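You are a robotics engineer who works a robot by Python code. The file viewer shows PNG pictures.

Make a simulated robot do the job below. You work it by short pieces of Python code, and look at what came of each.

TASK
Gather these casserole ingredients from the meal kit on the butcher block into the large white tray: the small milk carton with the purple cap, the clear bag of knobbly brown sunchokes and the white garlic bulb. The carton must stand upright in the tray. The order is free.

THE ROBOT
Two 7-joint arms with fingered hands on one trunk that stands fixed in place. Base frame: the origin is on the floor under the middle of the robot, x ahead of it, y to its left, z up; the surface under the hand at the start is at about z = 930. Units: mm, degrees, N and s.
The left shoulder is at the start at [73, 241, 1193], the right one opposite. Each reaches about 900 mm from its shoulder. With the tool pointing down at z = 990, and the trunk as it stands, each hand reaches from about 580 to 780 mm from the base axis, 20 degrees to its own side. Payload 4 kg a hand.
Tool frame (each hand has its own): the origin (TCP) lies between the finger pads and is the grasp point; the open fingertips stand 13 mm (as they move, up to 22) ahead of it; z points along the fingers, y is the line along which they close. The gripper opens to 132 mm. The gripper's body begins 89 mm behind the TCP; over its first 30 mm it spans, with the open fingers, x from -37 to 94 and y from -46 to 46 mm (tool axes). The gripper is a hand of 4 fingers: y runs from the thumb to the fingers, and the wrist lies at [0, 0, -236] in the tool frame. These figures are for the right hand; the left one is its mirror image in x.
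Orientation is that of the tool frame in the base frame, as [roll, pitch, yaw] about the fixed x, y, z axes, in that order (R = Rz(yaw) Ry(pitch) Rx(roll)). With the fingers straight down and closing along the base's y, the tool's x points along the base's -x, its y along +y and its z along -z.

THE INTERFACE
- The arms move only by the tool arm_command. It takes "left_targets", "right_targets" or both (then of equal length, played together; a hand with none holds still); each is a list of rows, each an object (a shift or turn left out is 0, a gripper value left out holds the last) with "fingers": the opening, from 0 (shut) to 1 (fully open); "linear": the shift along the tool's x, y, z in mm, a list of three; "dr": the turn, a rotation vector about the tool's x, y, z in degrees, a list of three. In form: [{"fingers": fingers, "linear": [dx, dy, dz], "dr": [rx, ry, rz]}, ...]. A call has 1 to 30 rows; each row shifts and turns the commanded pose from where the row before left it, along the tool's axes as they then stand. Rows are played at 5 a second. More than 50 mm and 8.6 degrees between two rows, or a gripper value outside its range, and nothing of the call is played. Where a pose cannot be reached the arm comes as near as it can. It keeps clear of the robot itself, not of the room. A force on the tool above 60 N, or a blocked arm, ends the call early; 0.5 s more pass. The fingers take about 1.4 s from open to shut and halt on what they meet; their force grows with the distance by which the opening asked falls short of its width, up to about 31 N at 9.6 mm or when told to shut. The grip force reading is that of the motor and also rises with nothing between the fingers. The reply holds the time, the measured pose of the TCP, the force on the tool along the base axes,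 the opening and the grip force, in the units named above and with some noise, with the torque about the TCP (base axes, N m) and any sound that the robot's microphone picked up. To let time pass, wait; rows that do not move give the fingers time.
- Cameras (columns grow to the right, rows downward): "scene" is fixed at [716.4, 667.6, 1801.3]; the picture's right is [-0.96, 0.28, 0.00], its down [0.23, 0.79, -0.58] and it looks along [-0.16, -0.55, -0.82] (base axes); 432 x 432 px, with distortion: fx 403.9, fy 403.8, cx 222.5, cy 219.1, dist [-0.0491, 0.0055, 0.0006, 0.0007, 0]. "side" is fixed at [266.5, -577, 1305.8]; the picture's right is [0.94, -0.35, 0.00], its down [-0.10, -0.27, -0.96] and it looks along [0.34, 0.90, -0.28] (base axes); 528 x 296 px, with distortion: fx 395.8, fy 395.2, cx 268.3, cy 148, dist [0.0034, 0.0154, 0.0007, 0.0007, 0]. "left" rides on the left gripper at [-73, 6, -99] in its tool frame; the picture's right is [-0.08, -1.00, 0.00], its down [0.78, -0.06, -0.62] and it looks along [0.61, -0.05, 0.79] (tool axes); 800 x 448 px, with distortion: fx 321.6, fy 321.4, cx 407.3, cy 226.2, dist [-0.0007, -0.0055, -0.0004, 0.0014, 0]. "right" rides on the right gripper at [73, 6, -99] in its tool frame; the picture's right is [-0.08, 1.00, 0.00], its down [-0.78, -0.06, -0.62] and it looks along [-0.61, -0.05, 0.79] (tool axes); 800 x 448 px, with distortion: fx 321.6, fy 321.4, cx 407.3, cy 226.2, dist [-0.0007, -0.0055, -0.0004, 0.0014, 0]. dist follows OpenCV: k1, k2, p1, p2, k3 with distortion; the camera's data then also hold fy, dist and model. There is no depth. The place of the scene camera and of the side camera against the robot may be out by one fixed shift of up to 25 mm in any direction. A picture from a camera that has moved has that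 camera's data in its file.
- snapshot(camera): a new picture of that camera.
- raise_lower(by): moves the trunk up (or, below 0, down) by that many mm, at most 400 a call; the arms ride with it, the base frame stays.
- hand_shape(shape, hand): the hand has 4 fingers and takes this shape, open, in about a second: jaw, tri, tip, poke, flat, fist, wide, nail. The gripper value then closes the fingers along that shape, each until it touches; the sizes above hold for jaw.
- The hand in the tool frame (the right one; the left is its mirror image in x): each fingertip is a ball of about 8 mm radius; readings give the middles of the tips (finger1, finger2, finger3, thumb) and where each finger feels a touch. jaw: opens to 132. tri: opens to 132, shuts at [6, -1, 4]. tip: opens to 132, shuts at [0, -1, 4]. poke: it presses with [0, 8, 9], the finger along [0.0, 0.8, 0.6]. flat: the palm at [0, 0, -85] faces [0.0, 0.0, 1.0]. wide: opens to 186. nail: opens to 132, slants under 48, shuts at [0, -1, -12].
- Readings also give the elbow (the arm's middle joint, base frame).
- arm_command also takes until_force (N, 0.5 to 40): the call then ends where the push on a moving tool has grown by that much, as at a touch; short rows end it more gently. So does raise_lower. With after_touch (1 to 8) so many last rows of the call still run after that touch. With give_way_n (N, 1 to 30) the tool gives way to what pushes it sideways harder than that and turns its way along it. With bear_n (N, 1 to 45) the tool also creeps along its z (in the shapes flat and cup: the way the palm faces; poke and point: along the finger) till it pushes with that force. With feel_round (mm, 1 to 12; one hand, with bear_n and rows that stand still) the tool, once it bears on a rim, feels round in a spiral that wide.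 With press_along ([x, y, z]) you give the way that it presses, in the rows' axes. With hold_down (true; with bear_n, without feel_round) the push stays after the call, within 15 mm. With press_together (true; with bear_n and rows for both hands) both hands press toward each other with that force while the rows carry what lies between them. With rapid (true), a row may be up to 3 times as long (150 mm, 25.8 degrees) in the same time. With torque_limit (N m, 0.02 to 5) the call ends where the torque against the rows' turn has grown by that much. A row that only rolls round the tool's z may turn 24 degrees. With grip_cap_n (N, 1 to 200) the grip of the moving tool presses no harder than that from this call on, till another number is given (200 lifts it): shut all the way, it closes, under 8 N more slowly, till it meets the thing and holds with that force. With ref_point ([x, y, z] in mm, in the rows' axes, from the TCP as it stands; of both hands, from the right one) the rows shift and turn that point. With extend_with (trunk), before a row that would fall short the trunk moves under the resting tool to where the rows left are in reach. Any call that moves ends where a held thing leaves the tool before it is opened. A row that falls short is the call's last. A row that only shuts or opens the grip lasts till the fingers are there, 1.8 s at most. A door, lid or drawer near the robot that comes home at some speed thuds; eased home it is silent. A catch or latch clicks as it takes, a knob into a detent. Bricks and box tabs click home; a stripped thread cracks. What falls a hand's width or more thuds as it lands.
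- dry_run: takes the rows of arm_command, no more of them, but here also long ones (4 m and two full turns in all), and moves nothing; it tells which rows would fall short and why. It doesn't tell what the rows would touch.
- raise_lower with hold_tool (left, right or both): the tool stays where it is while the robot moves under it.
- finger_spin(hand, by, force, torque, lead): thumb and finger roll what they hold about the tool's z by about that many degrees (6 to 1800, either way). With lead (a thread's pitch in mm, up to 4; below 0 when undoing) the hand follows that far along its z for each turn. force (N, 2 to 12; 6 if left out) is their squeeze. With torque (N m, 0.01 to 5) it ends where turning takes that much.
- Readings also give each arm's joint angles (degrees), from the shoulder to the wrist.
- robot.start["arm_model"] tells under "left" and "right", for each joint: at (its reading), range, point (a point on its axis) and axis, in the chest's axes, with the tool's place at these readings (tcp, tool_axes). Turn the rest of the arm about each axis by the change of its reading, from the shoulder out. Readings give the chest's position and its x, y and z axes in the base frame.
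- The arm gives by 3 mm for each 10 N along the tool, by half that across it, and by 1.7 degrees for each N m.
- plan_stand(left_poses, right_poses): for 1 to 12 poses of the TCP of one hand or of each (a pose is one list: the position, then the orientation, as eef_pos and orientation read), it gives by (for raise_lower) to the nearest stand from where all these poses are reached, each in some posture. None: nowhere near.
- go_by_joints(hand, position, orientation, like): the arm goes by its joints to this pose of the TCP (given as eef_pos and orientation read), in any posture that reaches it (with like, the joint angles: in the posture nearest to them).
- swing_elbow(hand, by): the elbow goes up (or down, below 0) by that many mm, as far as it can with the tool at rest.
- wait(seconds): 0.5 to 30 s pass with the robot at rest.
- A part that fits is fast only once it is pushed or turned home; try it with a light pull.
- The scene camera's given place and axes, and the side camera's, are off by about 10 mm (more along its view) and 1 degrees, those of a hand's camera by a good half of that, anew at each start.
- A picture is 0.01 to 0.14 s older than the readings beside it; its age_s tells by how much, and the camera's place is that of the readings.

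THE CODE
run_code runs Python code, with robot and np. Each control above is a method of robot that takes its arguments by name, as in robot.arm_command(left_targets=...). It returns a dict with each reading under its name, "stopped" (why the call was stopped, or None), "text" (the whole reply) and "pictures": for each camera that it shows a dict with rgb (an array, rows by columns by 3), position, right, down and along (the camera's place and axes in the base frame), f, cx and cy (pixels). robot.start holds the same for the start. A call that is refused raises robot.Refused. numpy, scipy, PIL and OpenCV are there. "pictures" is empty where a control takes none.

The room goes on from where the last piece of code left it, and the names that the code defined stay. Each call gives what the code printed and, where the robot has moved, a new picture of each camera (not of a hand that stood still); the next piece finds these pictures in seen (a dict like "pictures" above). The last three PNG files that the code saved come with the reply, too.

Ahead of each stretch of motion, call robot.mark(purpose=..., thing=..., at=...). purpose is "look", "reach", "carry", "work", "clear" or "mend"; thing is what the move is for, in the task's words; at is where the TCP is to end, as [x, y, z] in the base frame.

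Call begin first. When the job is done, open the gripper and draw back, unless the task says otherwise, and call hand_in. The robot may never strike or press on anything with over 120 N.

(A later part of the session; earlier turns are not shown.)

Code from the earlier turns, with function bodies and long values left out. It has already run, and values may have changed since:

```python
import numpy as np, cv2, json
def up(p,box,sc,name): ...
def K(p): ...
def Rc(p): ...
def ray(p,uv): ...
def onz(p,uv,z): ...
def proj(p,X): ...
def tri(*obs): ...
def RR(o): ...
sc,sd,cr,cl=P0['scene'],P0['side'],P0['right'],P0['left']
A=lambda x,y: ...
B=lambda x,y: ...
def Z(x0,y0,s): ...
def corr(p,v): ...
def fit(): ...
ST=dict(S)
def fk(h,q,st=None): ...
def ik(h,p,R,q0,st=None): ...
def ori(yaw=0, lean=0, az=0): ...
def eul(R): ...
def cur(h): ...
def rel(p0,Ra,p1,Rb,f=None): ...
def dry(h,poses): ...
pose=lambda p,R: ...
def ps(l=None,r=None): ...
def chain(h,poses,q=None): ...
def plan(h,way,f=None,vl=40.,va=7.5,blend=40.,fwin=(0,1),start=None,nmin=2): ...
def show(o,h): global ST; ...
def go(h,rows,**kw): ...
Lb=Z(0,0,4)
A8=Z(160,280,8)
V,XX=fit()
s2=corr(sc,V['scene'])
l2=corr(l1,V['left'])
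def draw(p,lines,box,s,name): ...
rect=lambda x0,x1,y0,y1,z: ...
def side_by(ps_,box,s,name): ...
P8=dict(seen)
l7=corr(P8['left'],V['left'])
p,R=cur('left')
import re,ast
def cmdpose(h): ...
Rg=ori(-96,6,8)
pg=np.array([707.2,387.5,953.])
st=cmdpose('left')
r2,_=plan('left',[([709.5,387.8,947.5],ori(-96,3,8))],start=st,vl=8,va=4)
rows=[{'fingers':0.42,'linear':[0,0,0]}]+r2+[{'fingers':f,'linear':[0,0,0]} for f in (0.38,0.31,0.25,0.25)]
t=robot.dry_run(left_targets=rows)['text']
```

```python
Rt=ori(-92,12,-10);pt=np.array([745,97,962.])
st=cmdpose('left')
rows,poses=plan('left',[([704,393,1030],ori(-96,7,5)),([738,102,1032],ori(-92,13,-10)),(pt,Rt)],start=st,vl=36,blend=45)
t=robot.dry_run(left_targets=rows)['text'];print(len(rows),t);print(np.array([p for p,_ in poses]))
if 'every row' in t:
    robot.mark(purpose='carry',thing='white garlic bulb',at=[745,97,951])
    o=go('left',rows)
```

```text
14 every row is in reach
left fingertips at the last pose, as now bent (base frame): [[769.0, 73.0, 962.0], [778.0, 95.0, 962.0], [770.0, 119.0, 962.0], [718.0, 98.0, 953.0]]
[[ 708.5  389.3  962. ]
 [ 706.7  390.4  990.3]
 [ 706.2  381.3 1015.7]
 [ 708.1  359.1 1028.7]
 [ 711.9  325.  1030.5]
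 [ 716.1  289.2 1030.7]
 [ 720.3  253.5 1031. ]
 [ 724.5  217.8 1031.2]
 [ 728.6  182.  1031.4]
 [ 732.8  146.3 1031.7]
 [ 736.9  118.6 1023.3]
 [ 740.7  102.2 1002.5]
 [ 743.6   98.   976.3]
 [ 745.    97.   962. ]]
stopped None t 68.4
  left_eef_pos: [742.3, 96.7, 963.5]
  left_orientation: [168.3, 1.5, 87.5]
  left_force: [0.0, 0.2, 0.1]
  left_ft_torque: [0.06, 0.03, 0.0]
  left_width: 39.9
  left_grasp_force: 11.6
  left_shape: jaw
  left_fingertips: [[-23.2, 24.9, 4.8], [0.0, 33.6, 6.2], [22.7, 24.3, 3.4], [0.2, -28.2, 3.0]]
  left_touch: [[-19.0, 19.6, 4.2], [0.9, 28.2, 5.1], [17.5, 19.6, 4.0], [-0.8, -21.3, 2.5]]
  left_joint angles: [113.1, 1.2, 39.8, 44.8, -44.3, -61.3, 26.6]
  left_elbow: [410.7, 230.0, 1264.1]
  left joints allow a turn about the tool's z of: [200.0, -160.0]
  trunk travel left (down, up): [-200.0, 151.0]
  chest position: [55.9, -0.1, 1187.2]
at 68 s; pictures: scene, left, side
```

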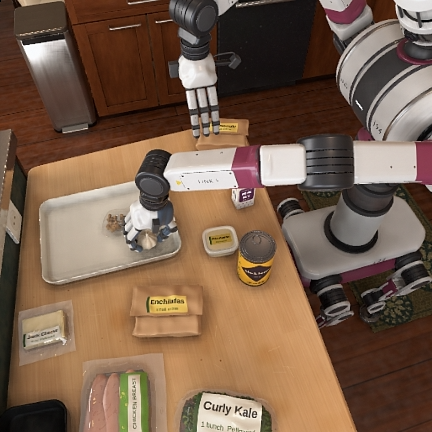

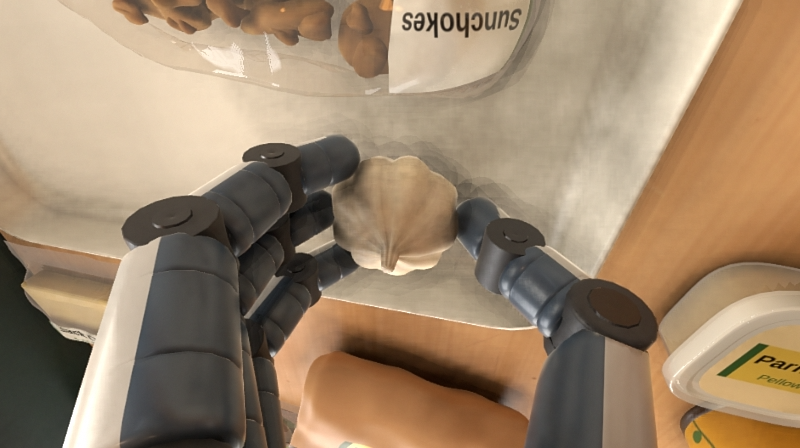

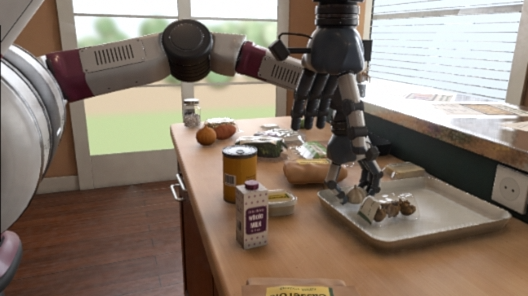

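```python
p,R=cur('left');dn=R.T@np.array([0,0,-1.])
o=go('left',[{'linear':(dn*d).tolist()} for d in (4,4,3,2,2,1.5)],until_force=2.5)
```

```text
stopped stopped in row 4 (left hand): the force on the tool changed by as much as was asked; the commanded pose now lies on the row's line, as far along as the tool got t 69.8
  left_eef_pos: [743.2, 96.9, 953.8]
  left_orientation: [168.4, 1.5, 87.7]
  left_force: [-0.1, 0.6, 1.4]
  left_ft_torque: [0.03, 0.05, 0.0]
  left_width: 38.8
  left_grasp_force: 12.1
  left_shape: jaw
  left_fingertips: [[-23.2, 24.9, 4.8], [0.0, 33.6, 6.2], [22.8, 24.0, 5.3], [0.2, -28.2, 3.0]]
  left_touch: [[-19.2, 20.3, 4.3], [0.7, 28.9, 5.3], [18.4, 19.8, 4.4], [0.5, -22.5, 5.4]]
  left_joint angles: [112.0, 0.8, 39.5, 43.7, -44.1, -61.0, 26.2]
  left_elbow: [413.1, 222.9, 1259.7]
  left joints allow a turn about the tool's z of: [200.0, -160.0]
  trunk travel left (down, up): [-199.0, 152.0]
  chest position: [55.8, -0.1, 1187.1]
  stopped in row 4 (left hand): the force on the tool changed by as much as was asked; the commanded pose now lies on the row's line, as far along as the tool got
at 70 s; pictures: scene, left, side
```

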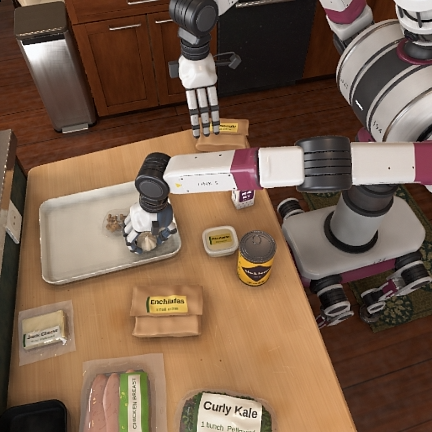

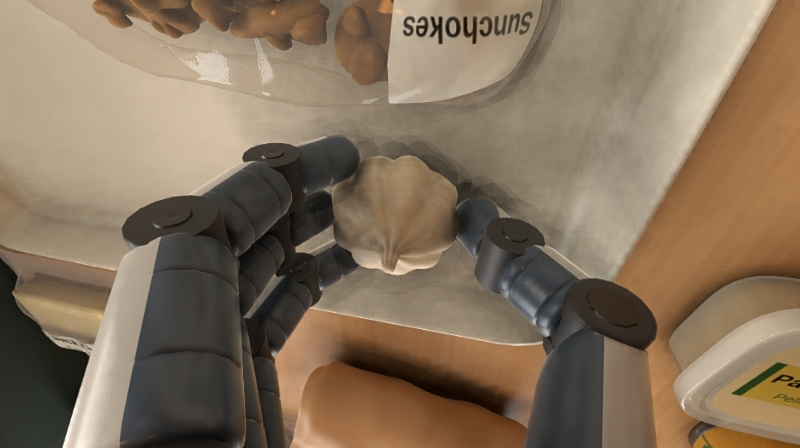

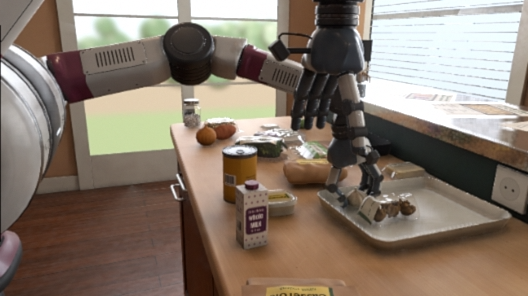

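```python
st=cmdpose('left');p,R=st
up1=R.T@np.array([0,0,1.])
rows=[{'fingers':0.38,'linear':[0,0,0]},{'fingers':0.45,'linear':(up1*1).tolist()},{'fingers':0.51,'linear':(up1*2).tolist()},{'fingers':0.53,'linear':(up1*3).tolist()}]
end=[600,350,1140]
r2,_=plan('left',[(p+[-12,3,85],R),(end,ori(-85,8,10))],start=(p+[0,0,6],R),vl=42,blend=45)
t=robot.dry_run(left_targets=rows+r2)['text'];print(len(rows+r2),t)
if 'every row' in t:
    robot.mark(purpose='clear',thing='white garlic bulb',at=end)
    o=go('left',rows+r2)
print(ST['right_eef_pos'],ST['right_orientation'],ST['right_joint angles'])
```

```text
15 every row is in reach
left fingertips at the last pose, as now bent (base frame): [[627.0, 329.0, 1138.0], [633.0, 353.0, 1138.0], [622.0, 375.0, 1138.0], [572.0, 348.0, 1133.0]]
stopped None t 74.2
  left_eef_pos: [599.8, 351.8, 1139.3]
  left_orientation: [171.7, -0.3, 94.9]
  left_force: [0.3, -0.5, 0.5]
  left_ft_torque: [0.01, -0.02, -0.01]
  left_width: 69.7
  left_grasp_force: 0.1
  left_shape: jaw
  left_fingertips: [[-22.4, 42.2, 4.9], [-0.7, 43.5, 5.0], [22.9, 43.4, 5.0], [-0.6, -44.8, 4.2]]
  left_joint angles: [151.3, 35.4, 28.7, 82.8, -48.3, -72.4, 24.6]
  left_elbow: [260.2, 427.7, 1409.6]
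  left joints allow a turn about the tool's z of: [200.0, -200.0]
  trunk travel left (down, up): [-199.0, 152.0]
  chest position: [55.8, -0.1, 1187.3]
[561.2, -92.2, 1162.0] [-180.0, -0.1, -180.0] [153.8, -0.6, 25.7, 78.1, -13.4, -72.9, -63.5]
at 74 s; pictures: scene, left, side
```

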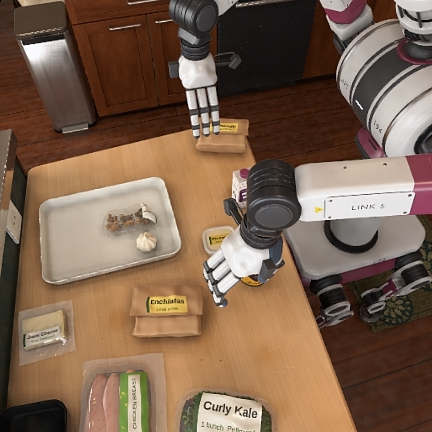

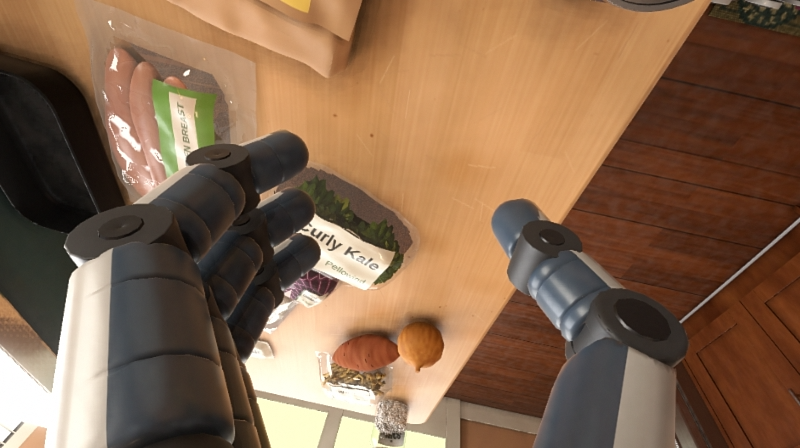

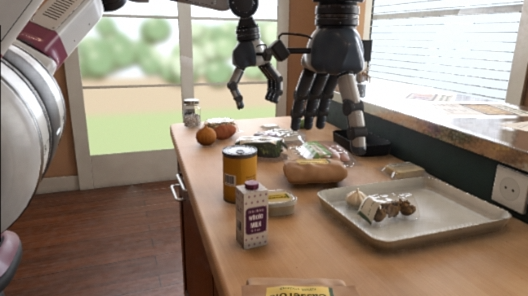

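```python
Rc_=ori(3,30,3);pc=np.array([475.4,26.8,1012.]);pre=pc-Rc_[:,2]*90
Rt=ori(6,30,6)
print(dry('right',[(pre,Rc_),(pc,Rc_),(pc+[5,0,55],Rc_),([745,-45,1070],Rt),([745,-45,1017],Rt),([700,-50,1100],Rt)]))
rows,poses=plan('right',[(pre,Rc_)],f=0.62,start=cmdpose('right'),vl=32,va=5.5)
t=robot.dry_run(right_targets=rows)['text'];print(len(rows),pre,t)
if 'every row' in t:
    robot.mark(purpose='reach',thing='small milk carton with the purple cap',at=pc.tolist())
    o=go('right',rows)
```

```text
every row is in reach
right fingertips at the last pose, as now bent (base frame): [[676.0, 22.0, 1084.0], [696.0, 24.0, 1096.0], [715.0, 26.0, 1107.0], [710.0, -124.0, 1097.0]]
8 [ 430.5   24.4 1089.9] every row is in reach
right fingertips at the last pose, as now bent (base frame): [[409.0, 97.0, 1074.0], [429.0, 98.0, 1085.0], [449.0, 99.0, 1097.0], [436.0, -50.0, 1086.0]]
stopped None t 76.2
  right_eef_pos: [432.1, 25.9, 1089.9]
  right_orientation: [180.0, 30.0, -177.2]
  right_force: [0.1, -0.1, 0.5]
  right_ft_torque: [-0.04, 0.02, 0.01]
  right_width: 81.9
  right_grasp_force: 0.0
  right_shape: jaw
  right_fingertips: [[23.0, 46.7, 4.3], [-0.5, 46.4, 5.0], [-22.9, 46.1, 4.9], [0.3, -48.0, 3.6]]
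  right_joint angles: [169.5, -8.0, 49.1, 122.9, -58.9, -32.4, 4.0]
  right_elbow: [183.2, -170.7, 1511.5]
  right joints allow a turn about the tool's z of: [170.0, -190.0]
  trunk travel left (down, up): [-206.0, 145.0]
  chest position: [52.5, 0.3, 1194.3]
at 76 s; pictures: scene, right, side
```

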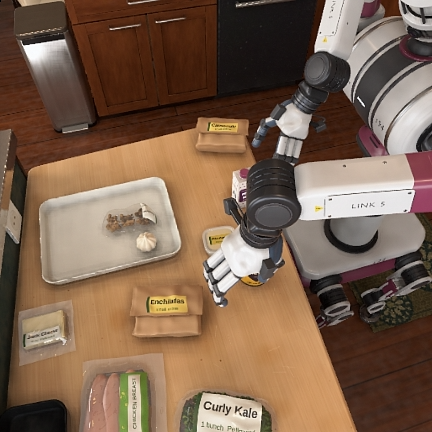

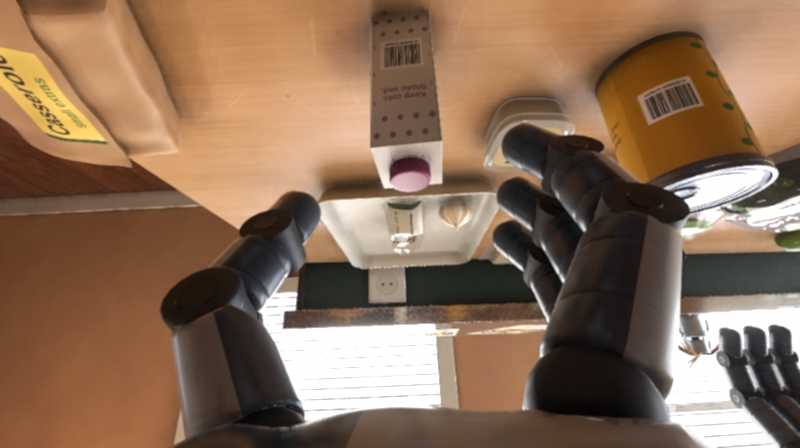

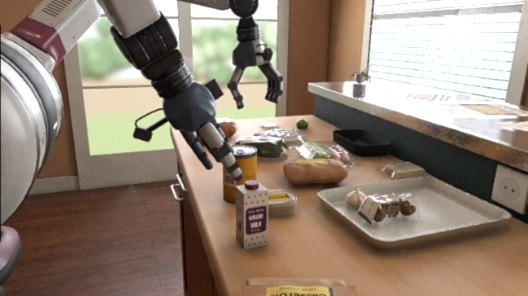

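```python
P9=dict(seen);r2_=corr(P9['right'],V['right'])
cs=[(453.8,45),(456.6,7),(502,9),(499.8,47.5)]
box=[[[*c,z] for c in cs+cs[:1]] for z in (930.5,1038.3)]+[[[*c,930.5],[*c,1038.3]] for c in cs]
draw(r2_,box,(340,0,480,210),5,'a.png')
p,R=cur('right');T=np.array(ST['right_fingertips'])@R.T+p
draw(corr(P9['side'],V['side']),box+[[t+[0,0,8],t+[0,0,-8],t,t+[8,0,0],t+[-8,0,0]] for t in T],(185,130,290,260),8,'b.png')
print(proj(r2_,T),proj(P9['right'],T))
```

```text
[[536.3 158.1]
 [525.8 208.9]
 [518.2 248.9]
 [302.4 224.6]] [[542.  151.8]
 [529.7 207.2]
 [520.8 250. ]
 [289.9 222.6]]
at 76 s; pictures: a.png, b.png
```

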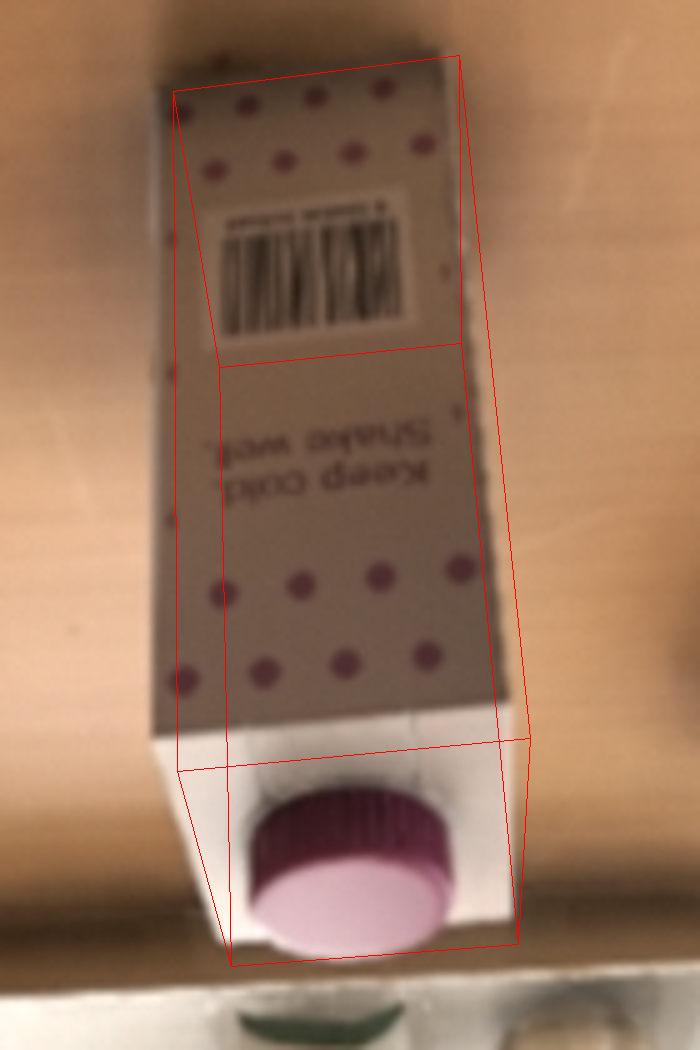

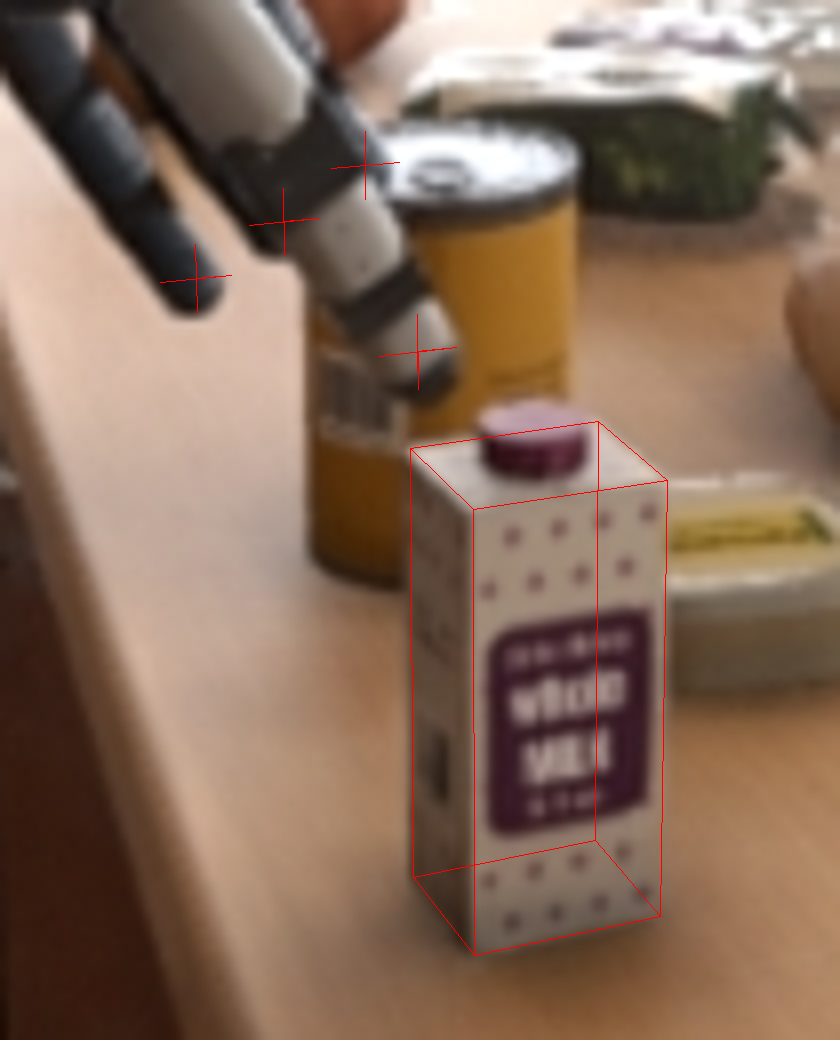

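```python
pc=np.array([476,25.5,1012.])
rows,poses=plan('right',[(pc,Rc_)],f=0.52,start=cmdpose('right'),vl=22)
robot.mark(purpose='reach',thing='small milk carton with the purple cap',at=pc.tolist())
o=go('right',rows)
if not o['stopped'] and np.linalg.norm(np.array(o['right_eef_pos'])-pc)<3.5 and np.linalg.norm(o['right_force'])<3:
    o=go('right',[{'fingers':f,'linear':[0,0,0]} for f in (0.44,0.37,0.32,0.27,0.22,0.16,0.16)],grip_cap_n=12)
```

```text
stopped None t 78.0
  right_eef_pos: [475.6, 24.4, 1011.8]
  right_orientation: [-179.7, 30.2, -176.7]
  right_force: [-0.4, 0.2, 0.3]
  right_ft_torque: [-0.01, -0.02, 0.01]
  right_width: 67.5
  right_grasp_force: 0.2
  right_shape: jaw
  right_fingertips: [[23.2, 43.0, 4.8], [-0.2, 42.1, 4.9], [-22.9, 41.9, 5.4], [1.1, -42.6, 3.0]]
  right_joint angles: [152.0, -9.2, 45.2, 119.4, -85.8, -34.4, 22.6]
  right_elbow: [273.1, -165.1, 1464.0]
  right joints allow a turn about the tool's z of: [100.0, -190.0]
  trunk travel left (down, up): [-206.0, 145.0]
  chest position: [52.8, 0.3, 1194.2]
stopped None t 80.5
  right_eef_pos: [475.1, 24.3, 1012.2]
  right_orientation: [-179.7, 30.2, -176.7]
  right_force: [-0.7, 0.0, 0.2]
  right_mean force: [-0.12, 0.16, 0.06]
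  right_ft_torque: [-0.04, -0.04, -0.05]
  right_width: 39.4
  right_grasp_force: 12.0
  right_shape: jaw
  right_fingertips: [[22.2, 27.6, 5.4], [-0.7, 28.2, 4.8], [-22.9, 29.6, 6.0], [-0.4, -25.1, 2.6]]
  right_touch: [[23.6, 21.2, 4.6], [0.6, 22.2, 5.6], [-23.4, 21.9, 4.6], [0.1, -18.3, 1.7]]
  right_joint angles: [152.1, -9.2, 45.2, 119.5, -85.8, -34.4, 22.6]
  right_elbow: [273.1, -165.1, 1464.0]
  right joints allow a turn about the tool's z of: [100.0, -190.0]
  trunk travel left (down, up): [-206.0, 145.0]
  chest position: [52.7, 0.3, 1194.2]
at 81 s; pictures: scene, right, side
```

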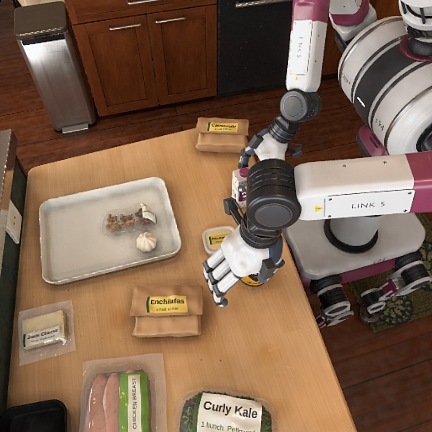

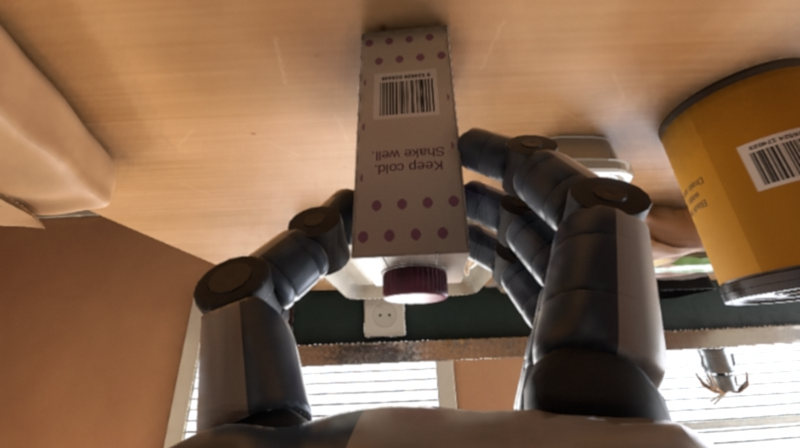

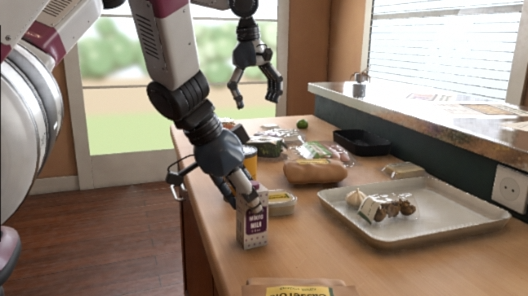

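```python
Pg=dict(seen)
st=cmdpose('right');p,R=st
pt=np.array([742,-47,1027.])
rows,poses=plan('right',[(p+[5,-3,58],R),([738,-47,1070],R),(pt,R)],start=st,vl=32,blend=40)
t=robot.dry_run(right_targets=rows)['text'];print(len(rows),t);print(np.array([q for q,_ in poses]))
if 'every row' in t:
    robot.mark(purpose='carry',thing='small milk carton with the purple cap',at=[742,-47,1017])
    o=go('right',rows)
```

```text
13 every row is in reach
right fingertips at the last pose, as now bent (base frame): [[723.0, -19.0, 1010.0], [743.0, -18.0, 1022.0], [763.0, -16.0, 1033.0], [745.0, -71.0, 1023.0]]
[[ 476.7   24.1 1025.5]
 [ 481.7   22.2 1048. ]
 [ 497.9   17.3 1064.9]
 [ 524.    10.2 1070.5]
 [ 555.2    1.9 1070.5]
 [ 586.4   -6.5 1070.4]
 [ 617.6  -14.8 1070.3]
 [ 648.8  -23.1 1070.2]
 [ 679.9  -31.5 1070.1]
 [ 709.7  -39.4 1068.5]
 [ 730.7  -44.7 1056.8]
 [ 740.8  -47.  1039.9]
 [ 742.   -47.  1027. ]]
stopped None t 83.5
  right_eef_pos: [742.3, -44.6, 1026.6]
  right_orientation: [-179.7, 30.1, -176.7]
  right_force: [0.8, -0.3, -1.9]
  right_ft_torque: [-0.02, 0.02, 0.01]
  right_width: 38.7
  right_grasp_force: 11.8
  right_shape: jaw
  right_fingertips: [[22.2, 27.6, 5.4], [-0.7, 28.2, 4.8], [-23.0, 28.8, 5.2], [-0.4, -25.1, 2.6]]
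  right_touch: [[22.8, 22.3, 4.9], [-0.4, 22.1, 5.3], [-22.8, 22.3, 5.3], [0.0, -17.8, 1.5]]
  right_joint angles: [123.5, 2.6, 43.2, 67.4, -68.6, -45.4, -36.3]
  right_elbow: [386.5, -233.7, 1333.4]
  right joints allow a turn about the tool's z of: [230.0, -130.0]
  trunk travel left (down, up): [-206.0, 145.0]
  chest position: [54.1, 0.3, 1193.7]
at 83 s; pictures: scene, right, side
```

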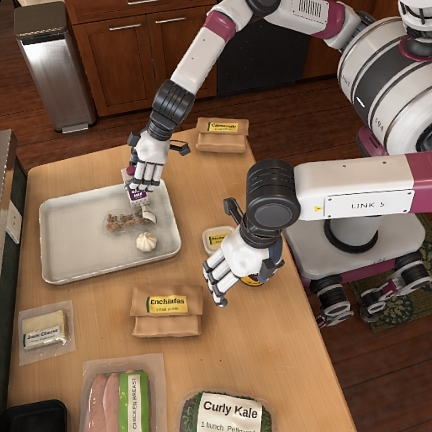

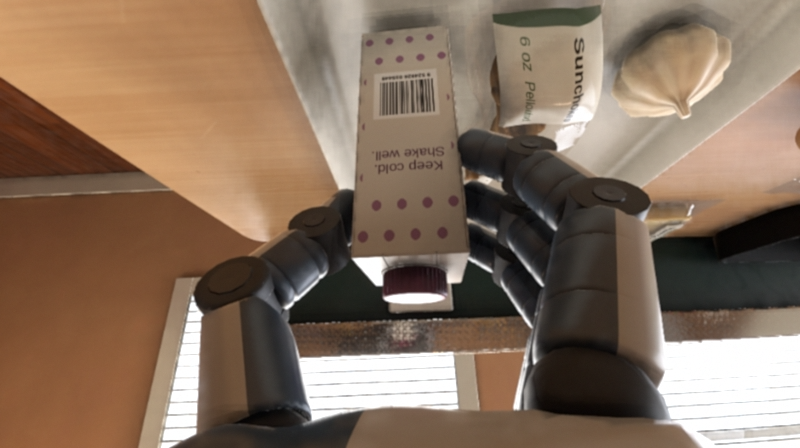

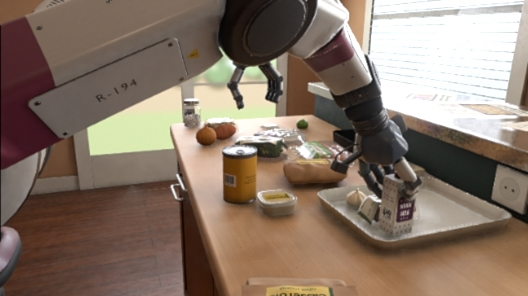

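```python
p,R=cur('right');dn=R.T@np.array([0,0,-1.])
o=go('right',[{'linear':(dn*d).tolist()} for d in (4,3,2,2,2,1.5,1.5,1.5)],until_force=3)
```

```text
stopped stopped in row 6 (right hand): the force on the tool changed by as much as was asked; the commanded pose now lies on the row's line, as far along as the tool got t 85.4
  right_eef_pos: [742.1, -45.1, 1017.3]
  right_orientation: [-179.7, 30.2, -176.7]
  right_force: [-0.5, 1.0, -1.1]
  right_ft_torque: [-0.03, 0.01, 0.0]
  right_width: 39.1
  right_grasp_force: 11.8
  right_shape: jaw
  right_fingertips: [[22.2, 27.6, 5.4], [-0.7, 28.2, 4.8], [-23.0, 28.8, 5.2], [0.3, -23.5, 2.3]]
  right_touch: [[22.4, 22.2, 4.6], [-0.3, 21.7, 4.7], [-22.8, 21.9, 4.9], [-0.3, -17.4, 2.1]]
  right_joint angles: [122.8, 2.3, 42.3, 67.5, -68.9, -44.3, -35.7]
  right_elbow: [388.3, -232.4, 1330.1]
  right joints allow a turn about the tool's z of: [210.0, -140.0]
  trunk travel left (down, up): [-206.0, 146.0]
  chest position: [53.8, 0.4, 1193.6]
  stopped in row 6 (right hand): the force on the tool changed by as much as was asked; the commanded pose now lies on the row's line, as far along as the tool got
at 85 s; pictures: scene, right, side
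```

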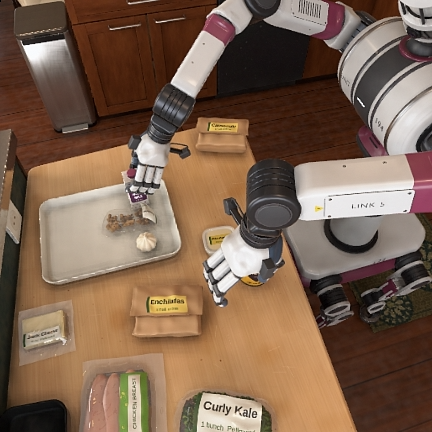

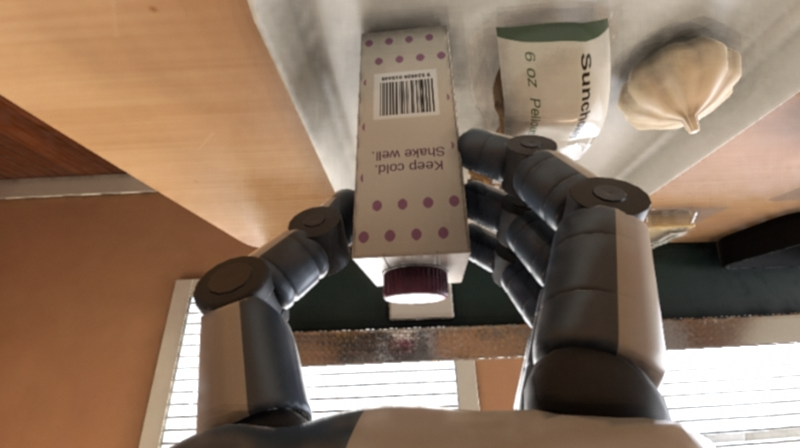

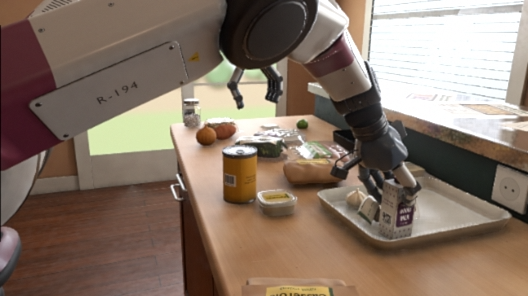

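```python
st=cmdpose('right');p,R=st
rows=[{'fingers':f,'linear':[0,0,0]} for f in (0.3,0.36,0.44,0.52,0.54)]
end=[610,-110,1150]
r2,_=plan('right',[(p-R[:,2]*105,R),(end,ori(3,22,3))],start=st,vl=30,blend=25)
for i,r in enumerate(r2):
    if i>=4: r['fingers']=min(0.9,0.54+0.09*(i-3))
t=robot.dry_run(right_targets=rows+r2)['text'];print(len(rows+r2),t)
if 'every row' in t:
    robot.mark(purpose='clear',thing='small milk carton with the purple cap',at=end)
    o=go('right',rows+r2)
```

```text
14 every row is in reach
right fingertips at the last pose, as now bent (base frame): [[590.0, -84.0, 1137.0], [611.0, -83.0, 1145.0], [632.0, -82.0, 1154.0], [613.0, -135.0, 1148.0]]
stopped None t 90.2
  right_eef_pos: [610.6, -109.7, 1149.2]
  right_orientation: [179.9, 21.9, -177.0]
  right_force: [-0.3, 0.2, 0.3]
  right_ft_torque: [0.03, -0.01, -0.03]
  right_width: 118.7
  right_grasp_force: 0.0
  right_shape: jaw
  right_fingertips: [[23.6, 67.6, 4.4], [-0.2, 67.2, 4.5], [-22.8, 67.3, 4.1], [0.3, -68.2, 4.3]]
  right_joint angles: [146.1, 18.8, 47.0, 93.0, -58.9, -58.7, -38.1]
  right_elbow: [298.9, -331.1, 1437.8]
  right joints allow a turn about the tool's z of: [240.0, -140.0]
  trunk travel left (down, up): [-206.0, 146.0]
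  chest position: [54.0, 0.3, 1193.5]
at 90 s; pictures: scene, right, side
```

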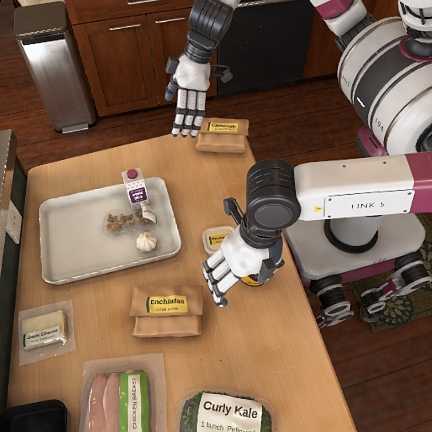

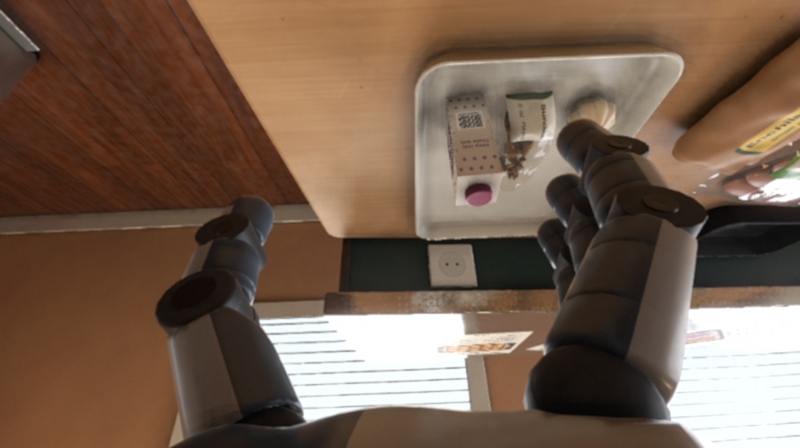

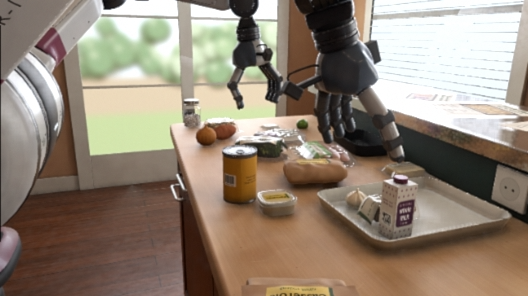

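```python
PF=dict(seen)
side_by([sc,PF['scene']],(0,100,330,432),2,'a.png')
off=np.array([742.1-475.1,-45.1-24.3,5.1])
draw(corr(PF['side'],V['side']),[np.array(L)+off for L in box],(310,155,520,260),6,'b.png')
side_by([sd,PF['side']],(160,105,400,296),3,'c.png')
```

```text
at 90 s; pictures: a.png, b.png, c.png
```

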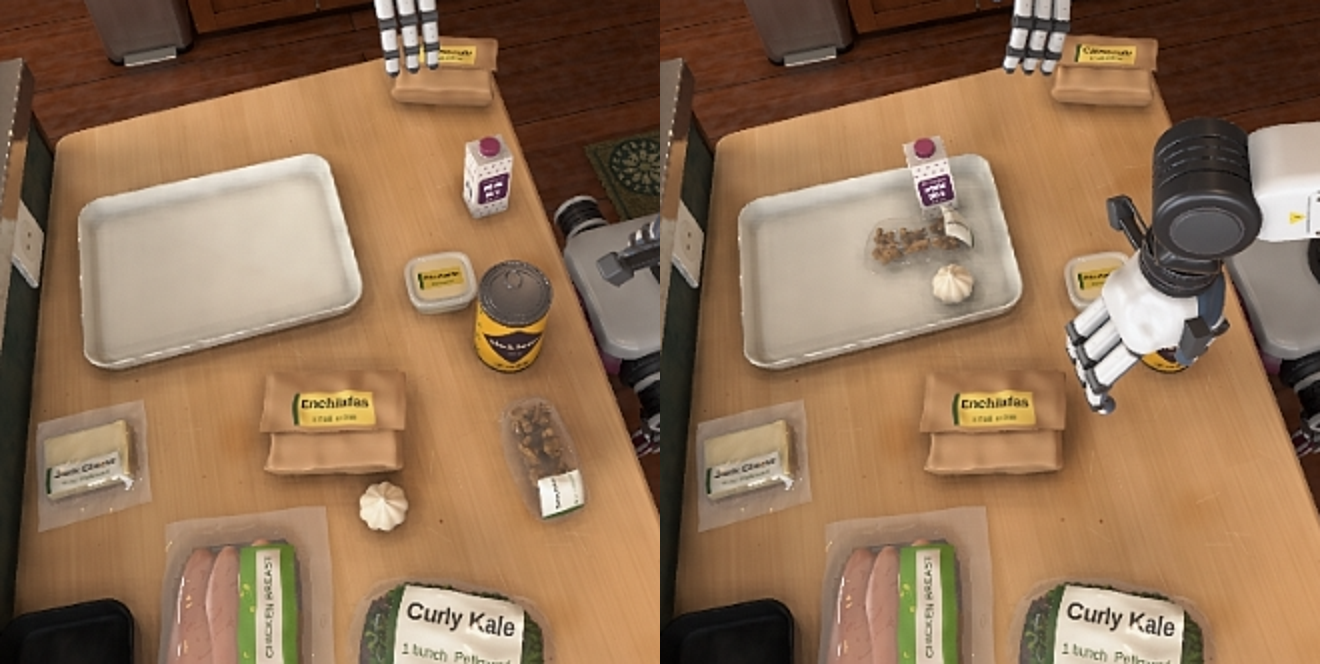

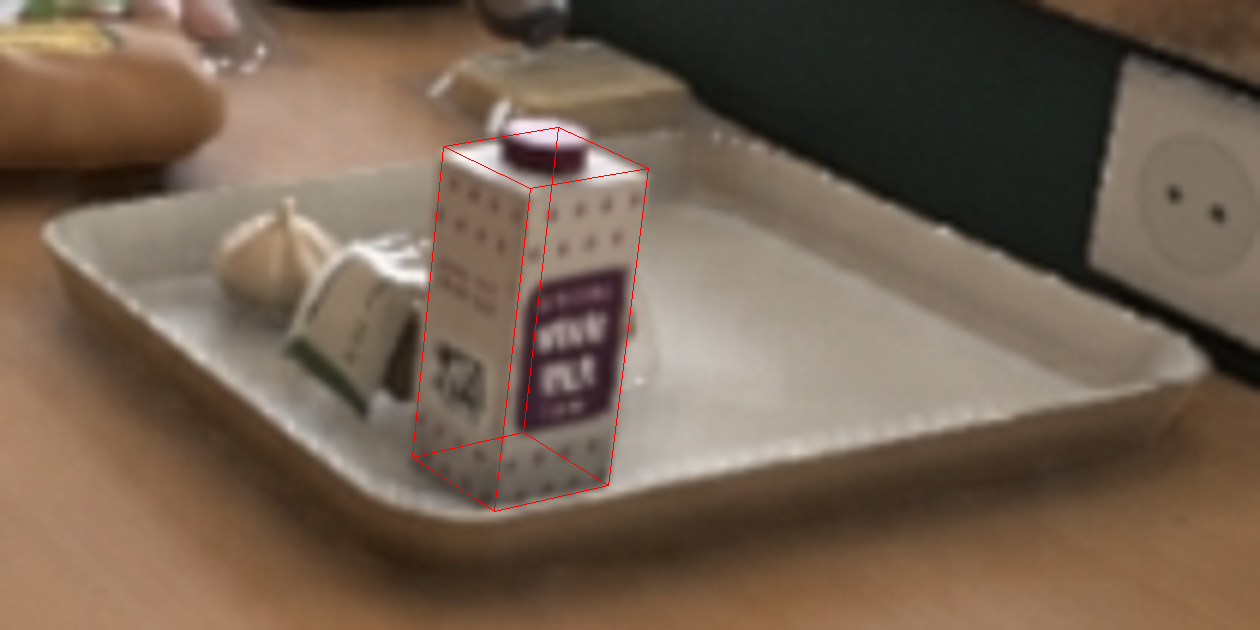

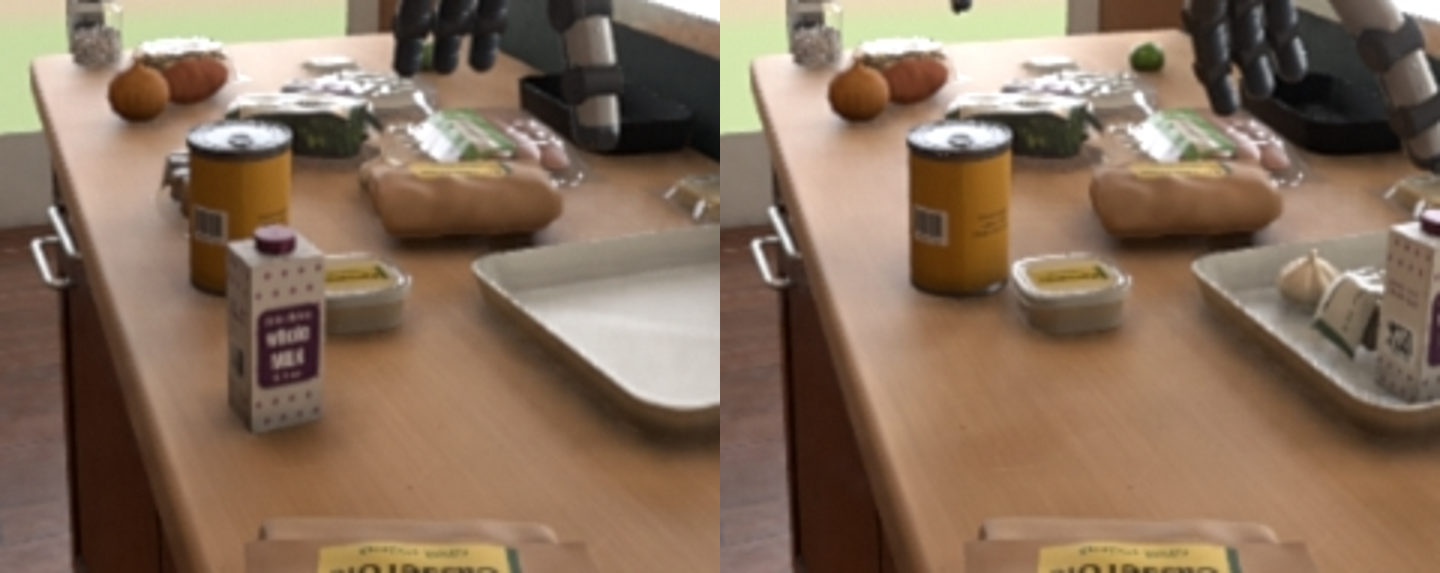

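Request:
hand_in()

```text
Handed in.
```

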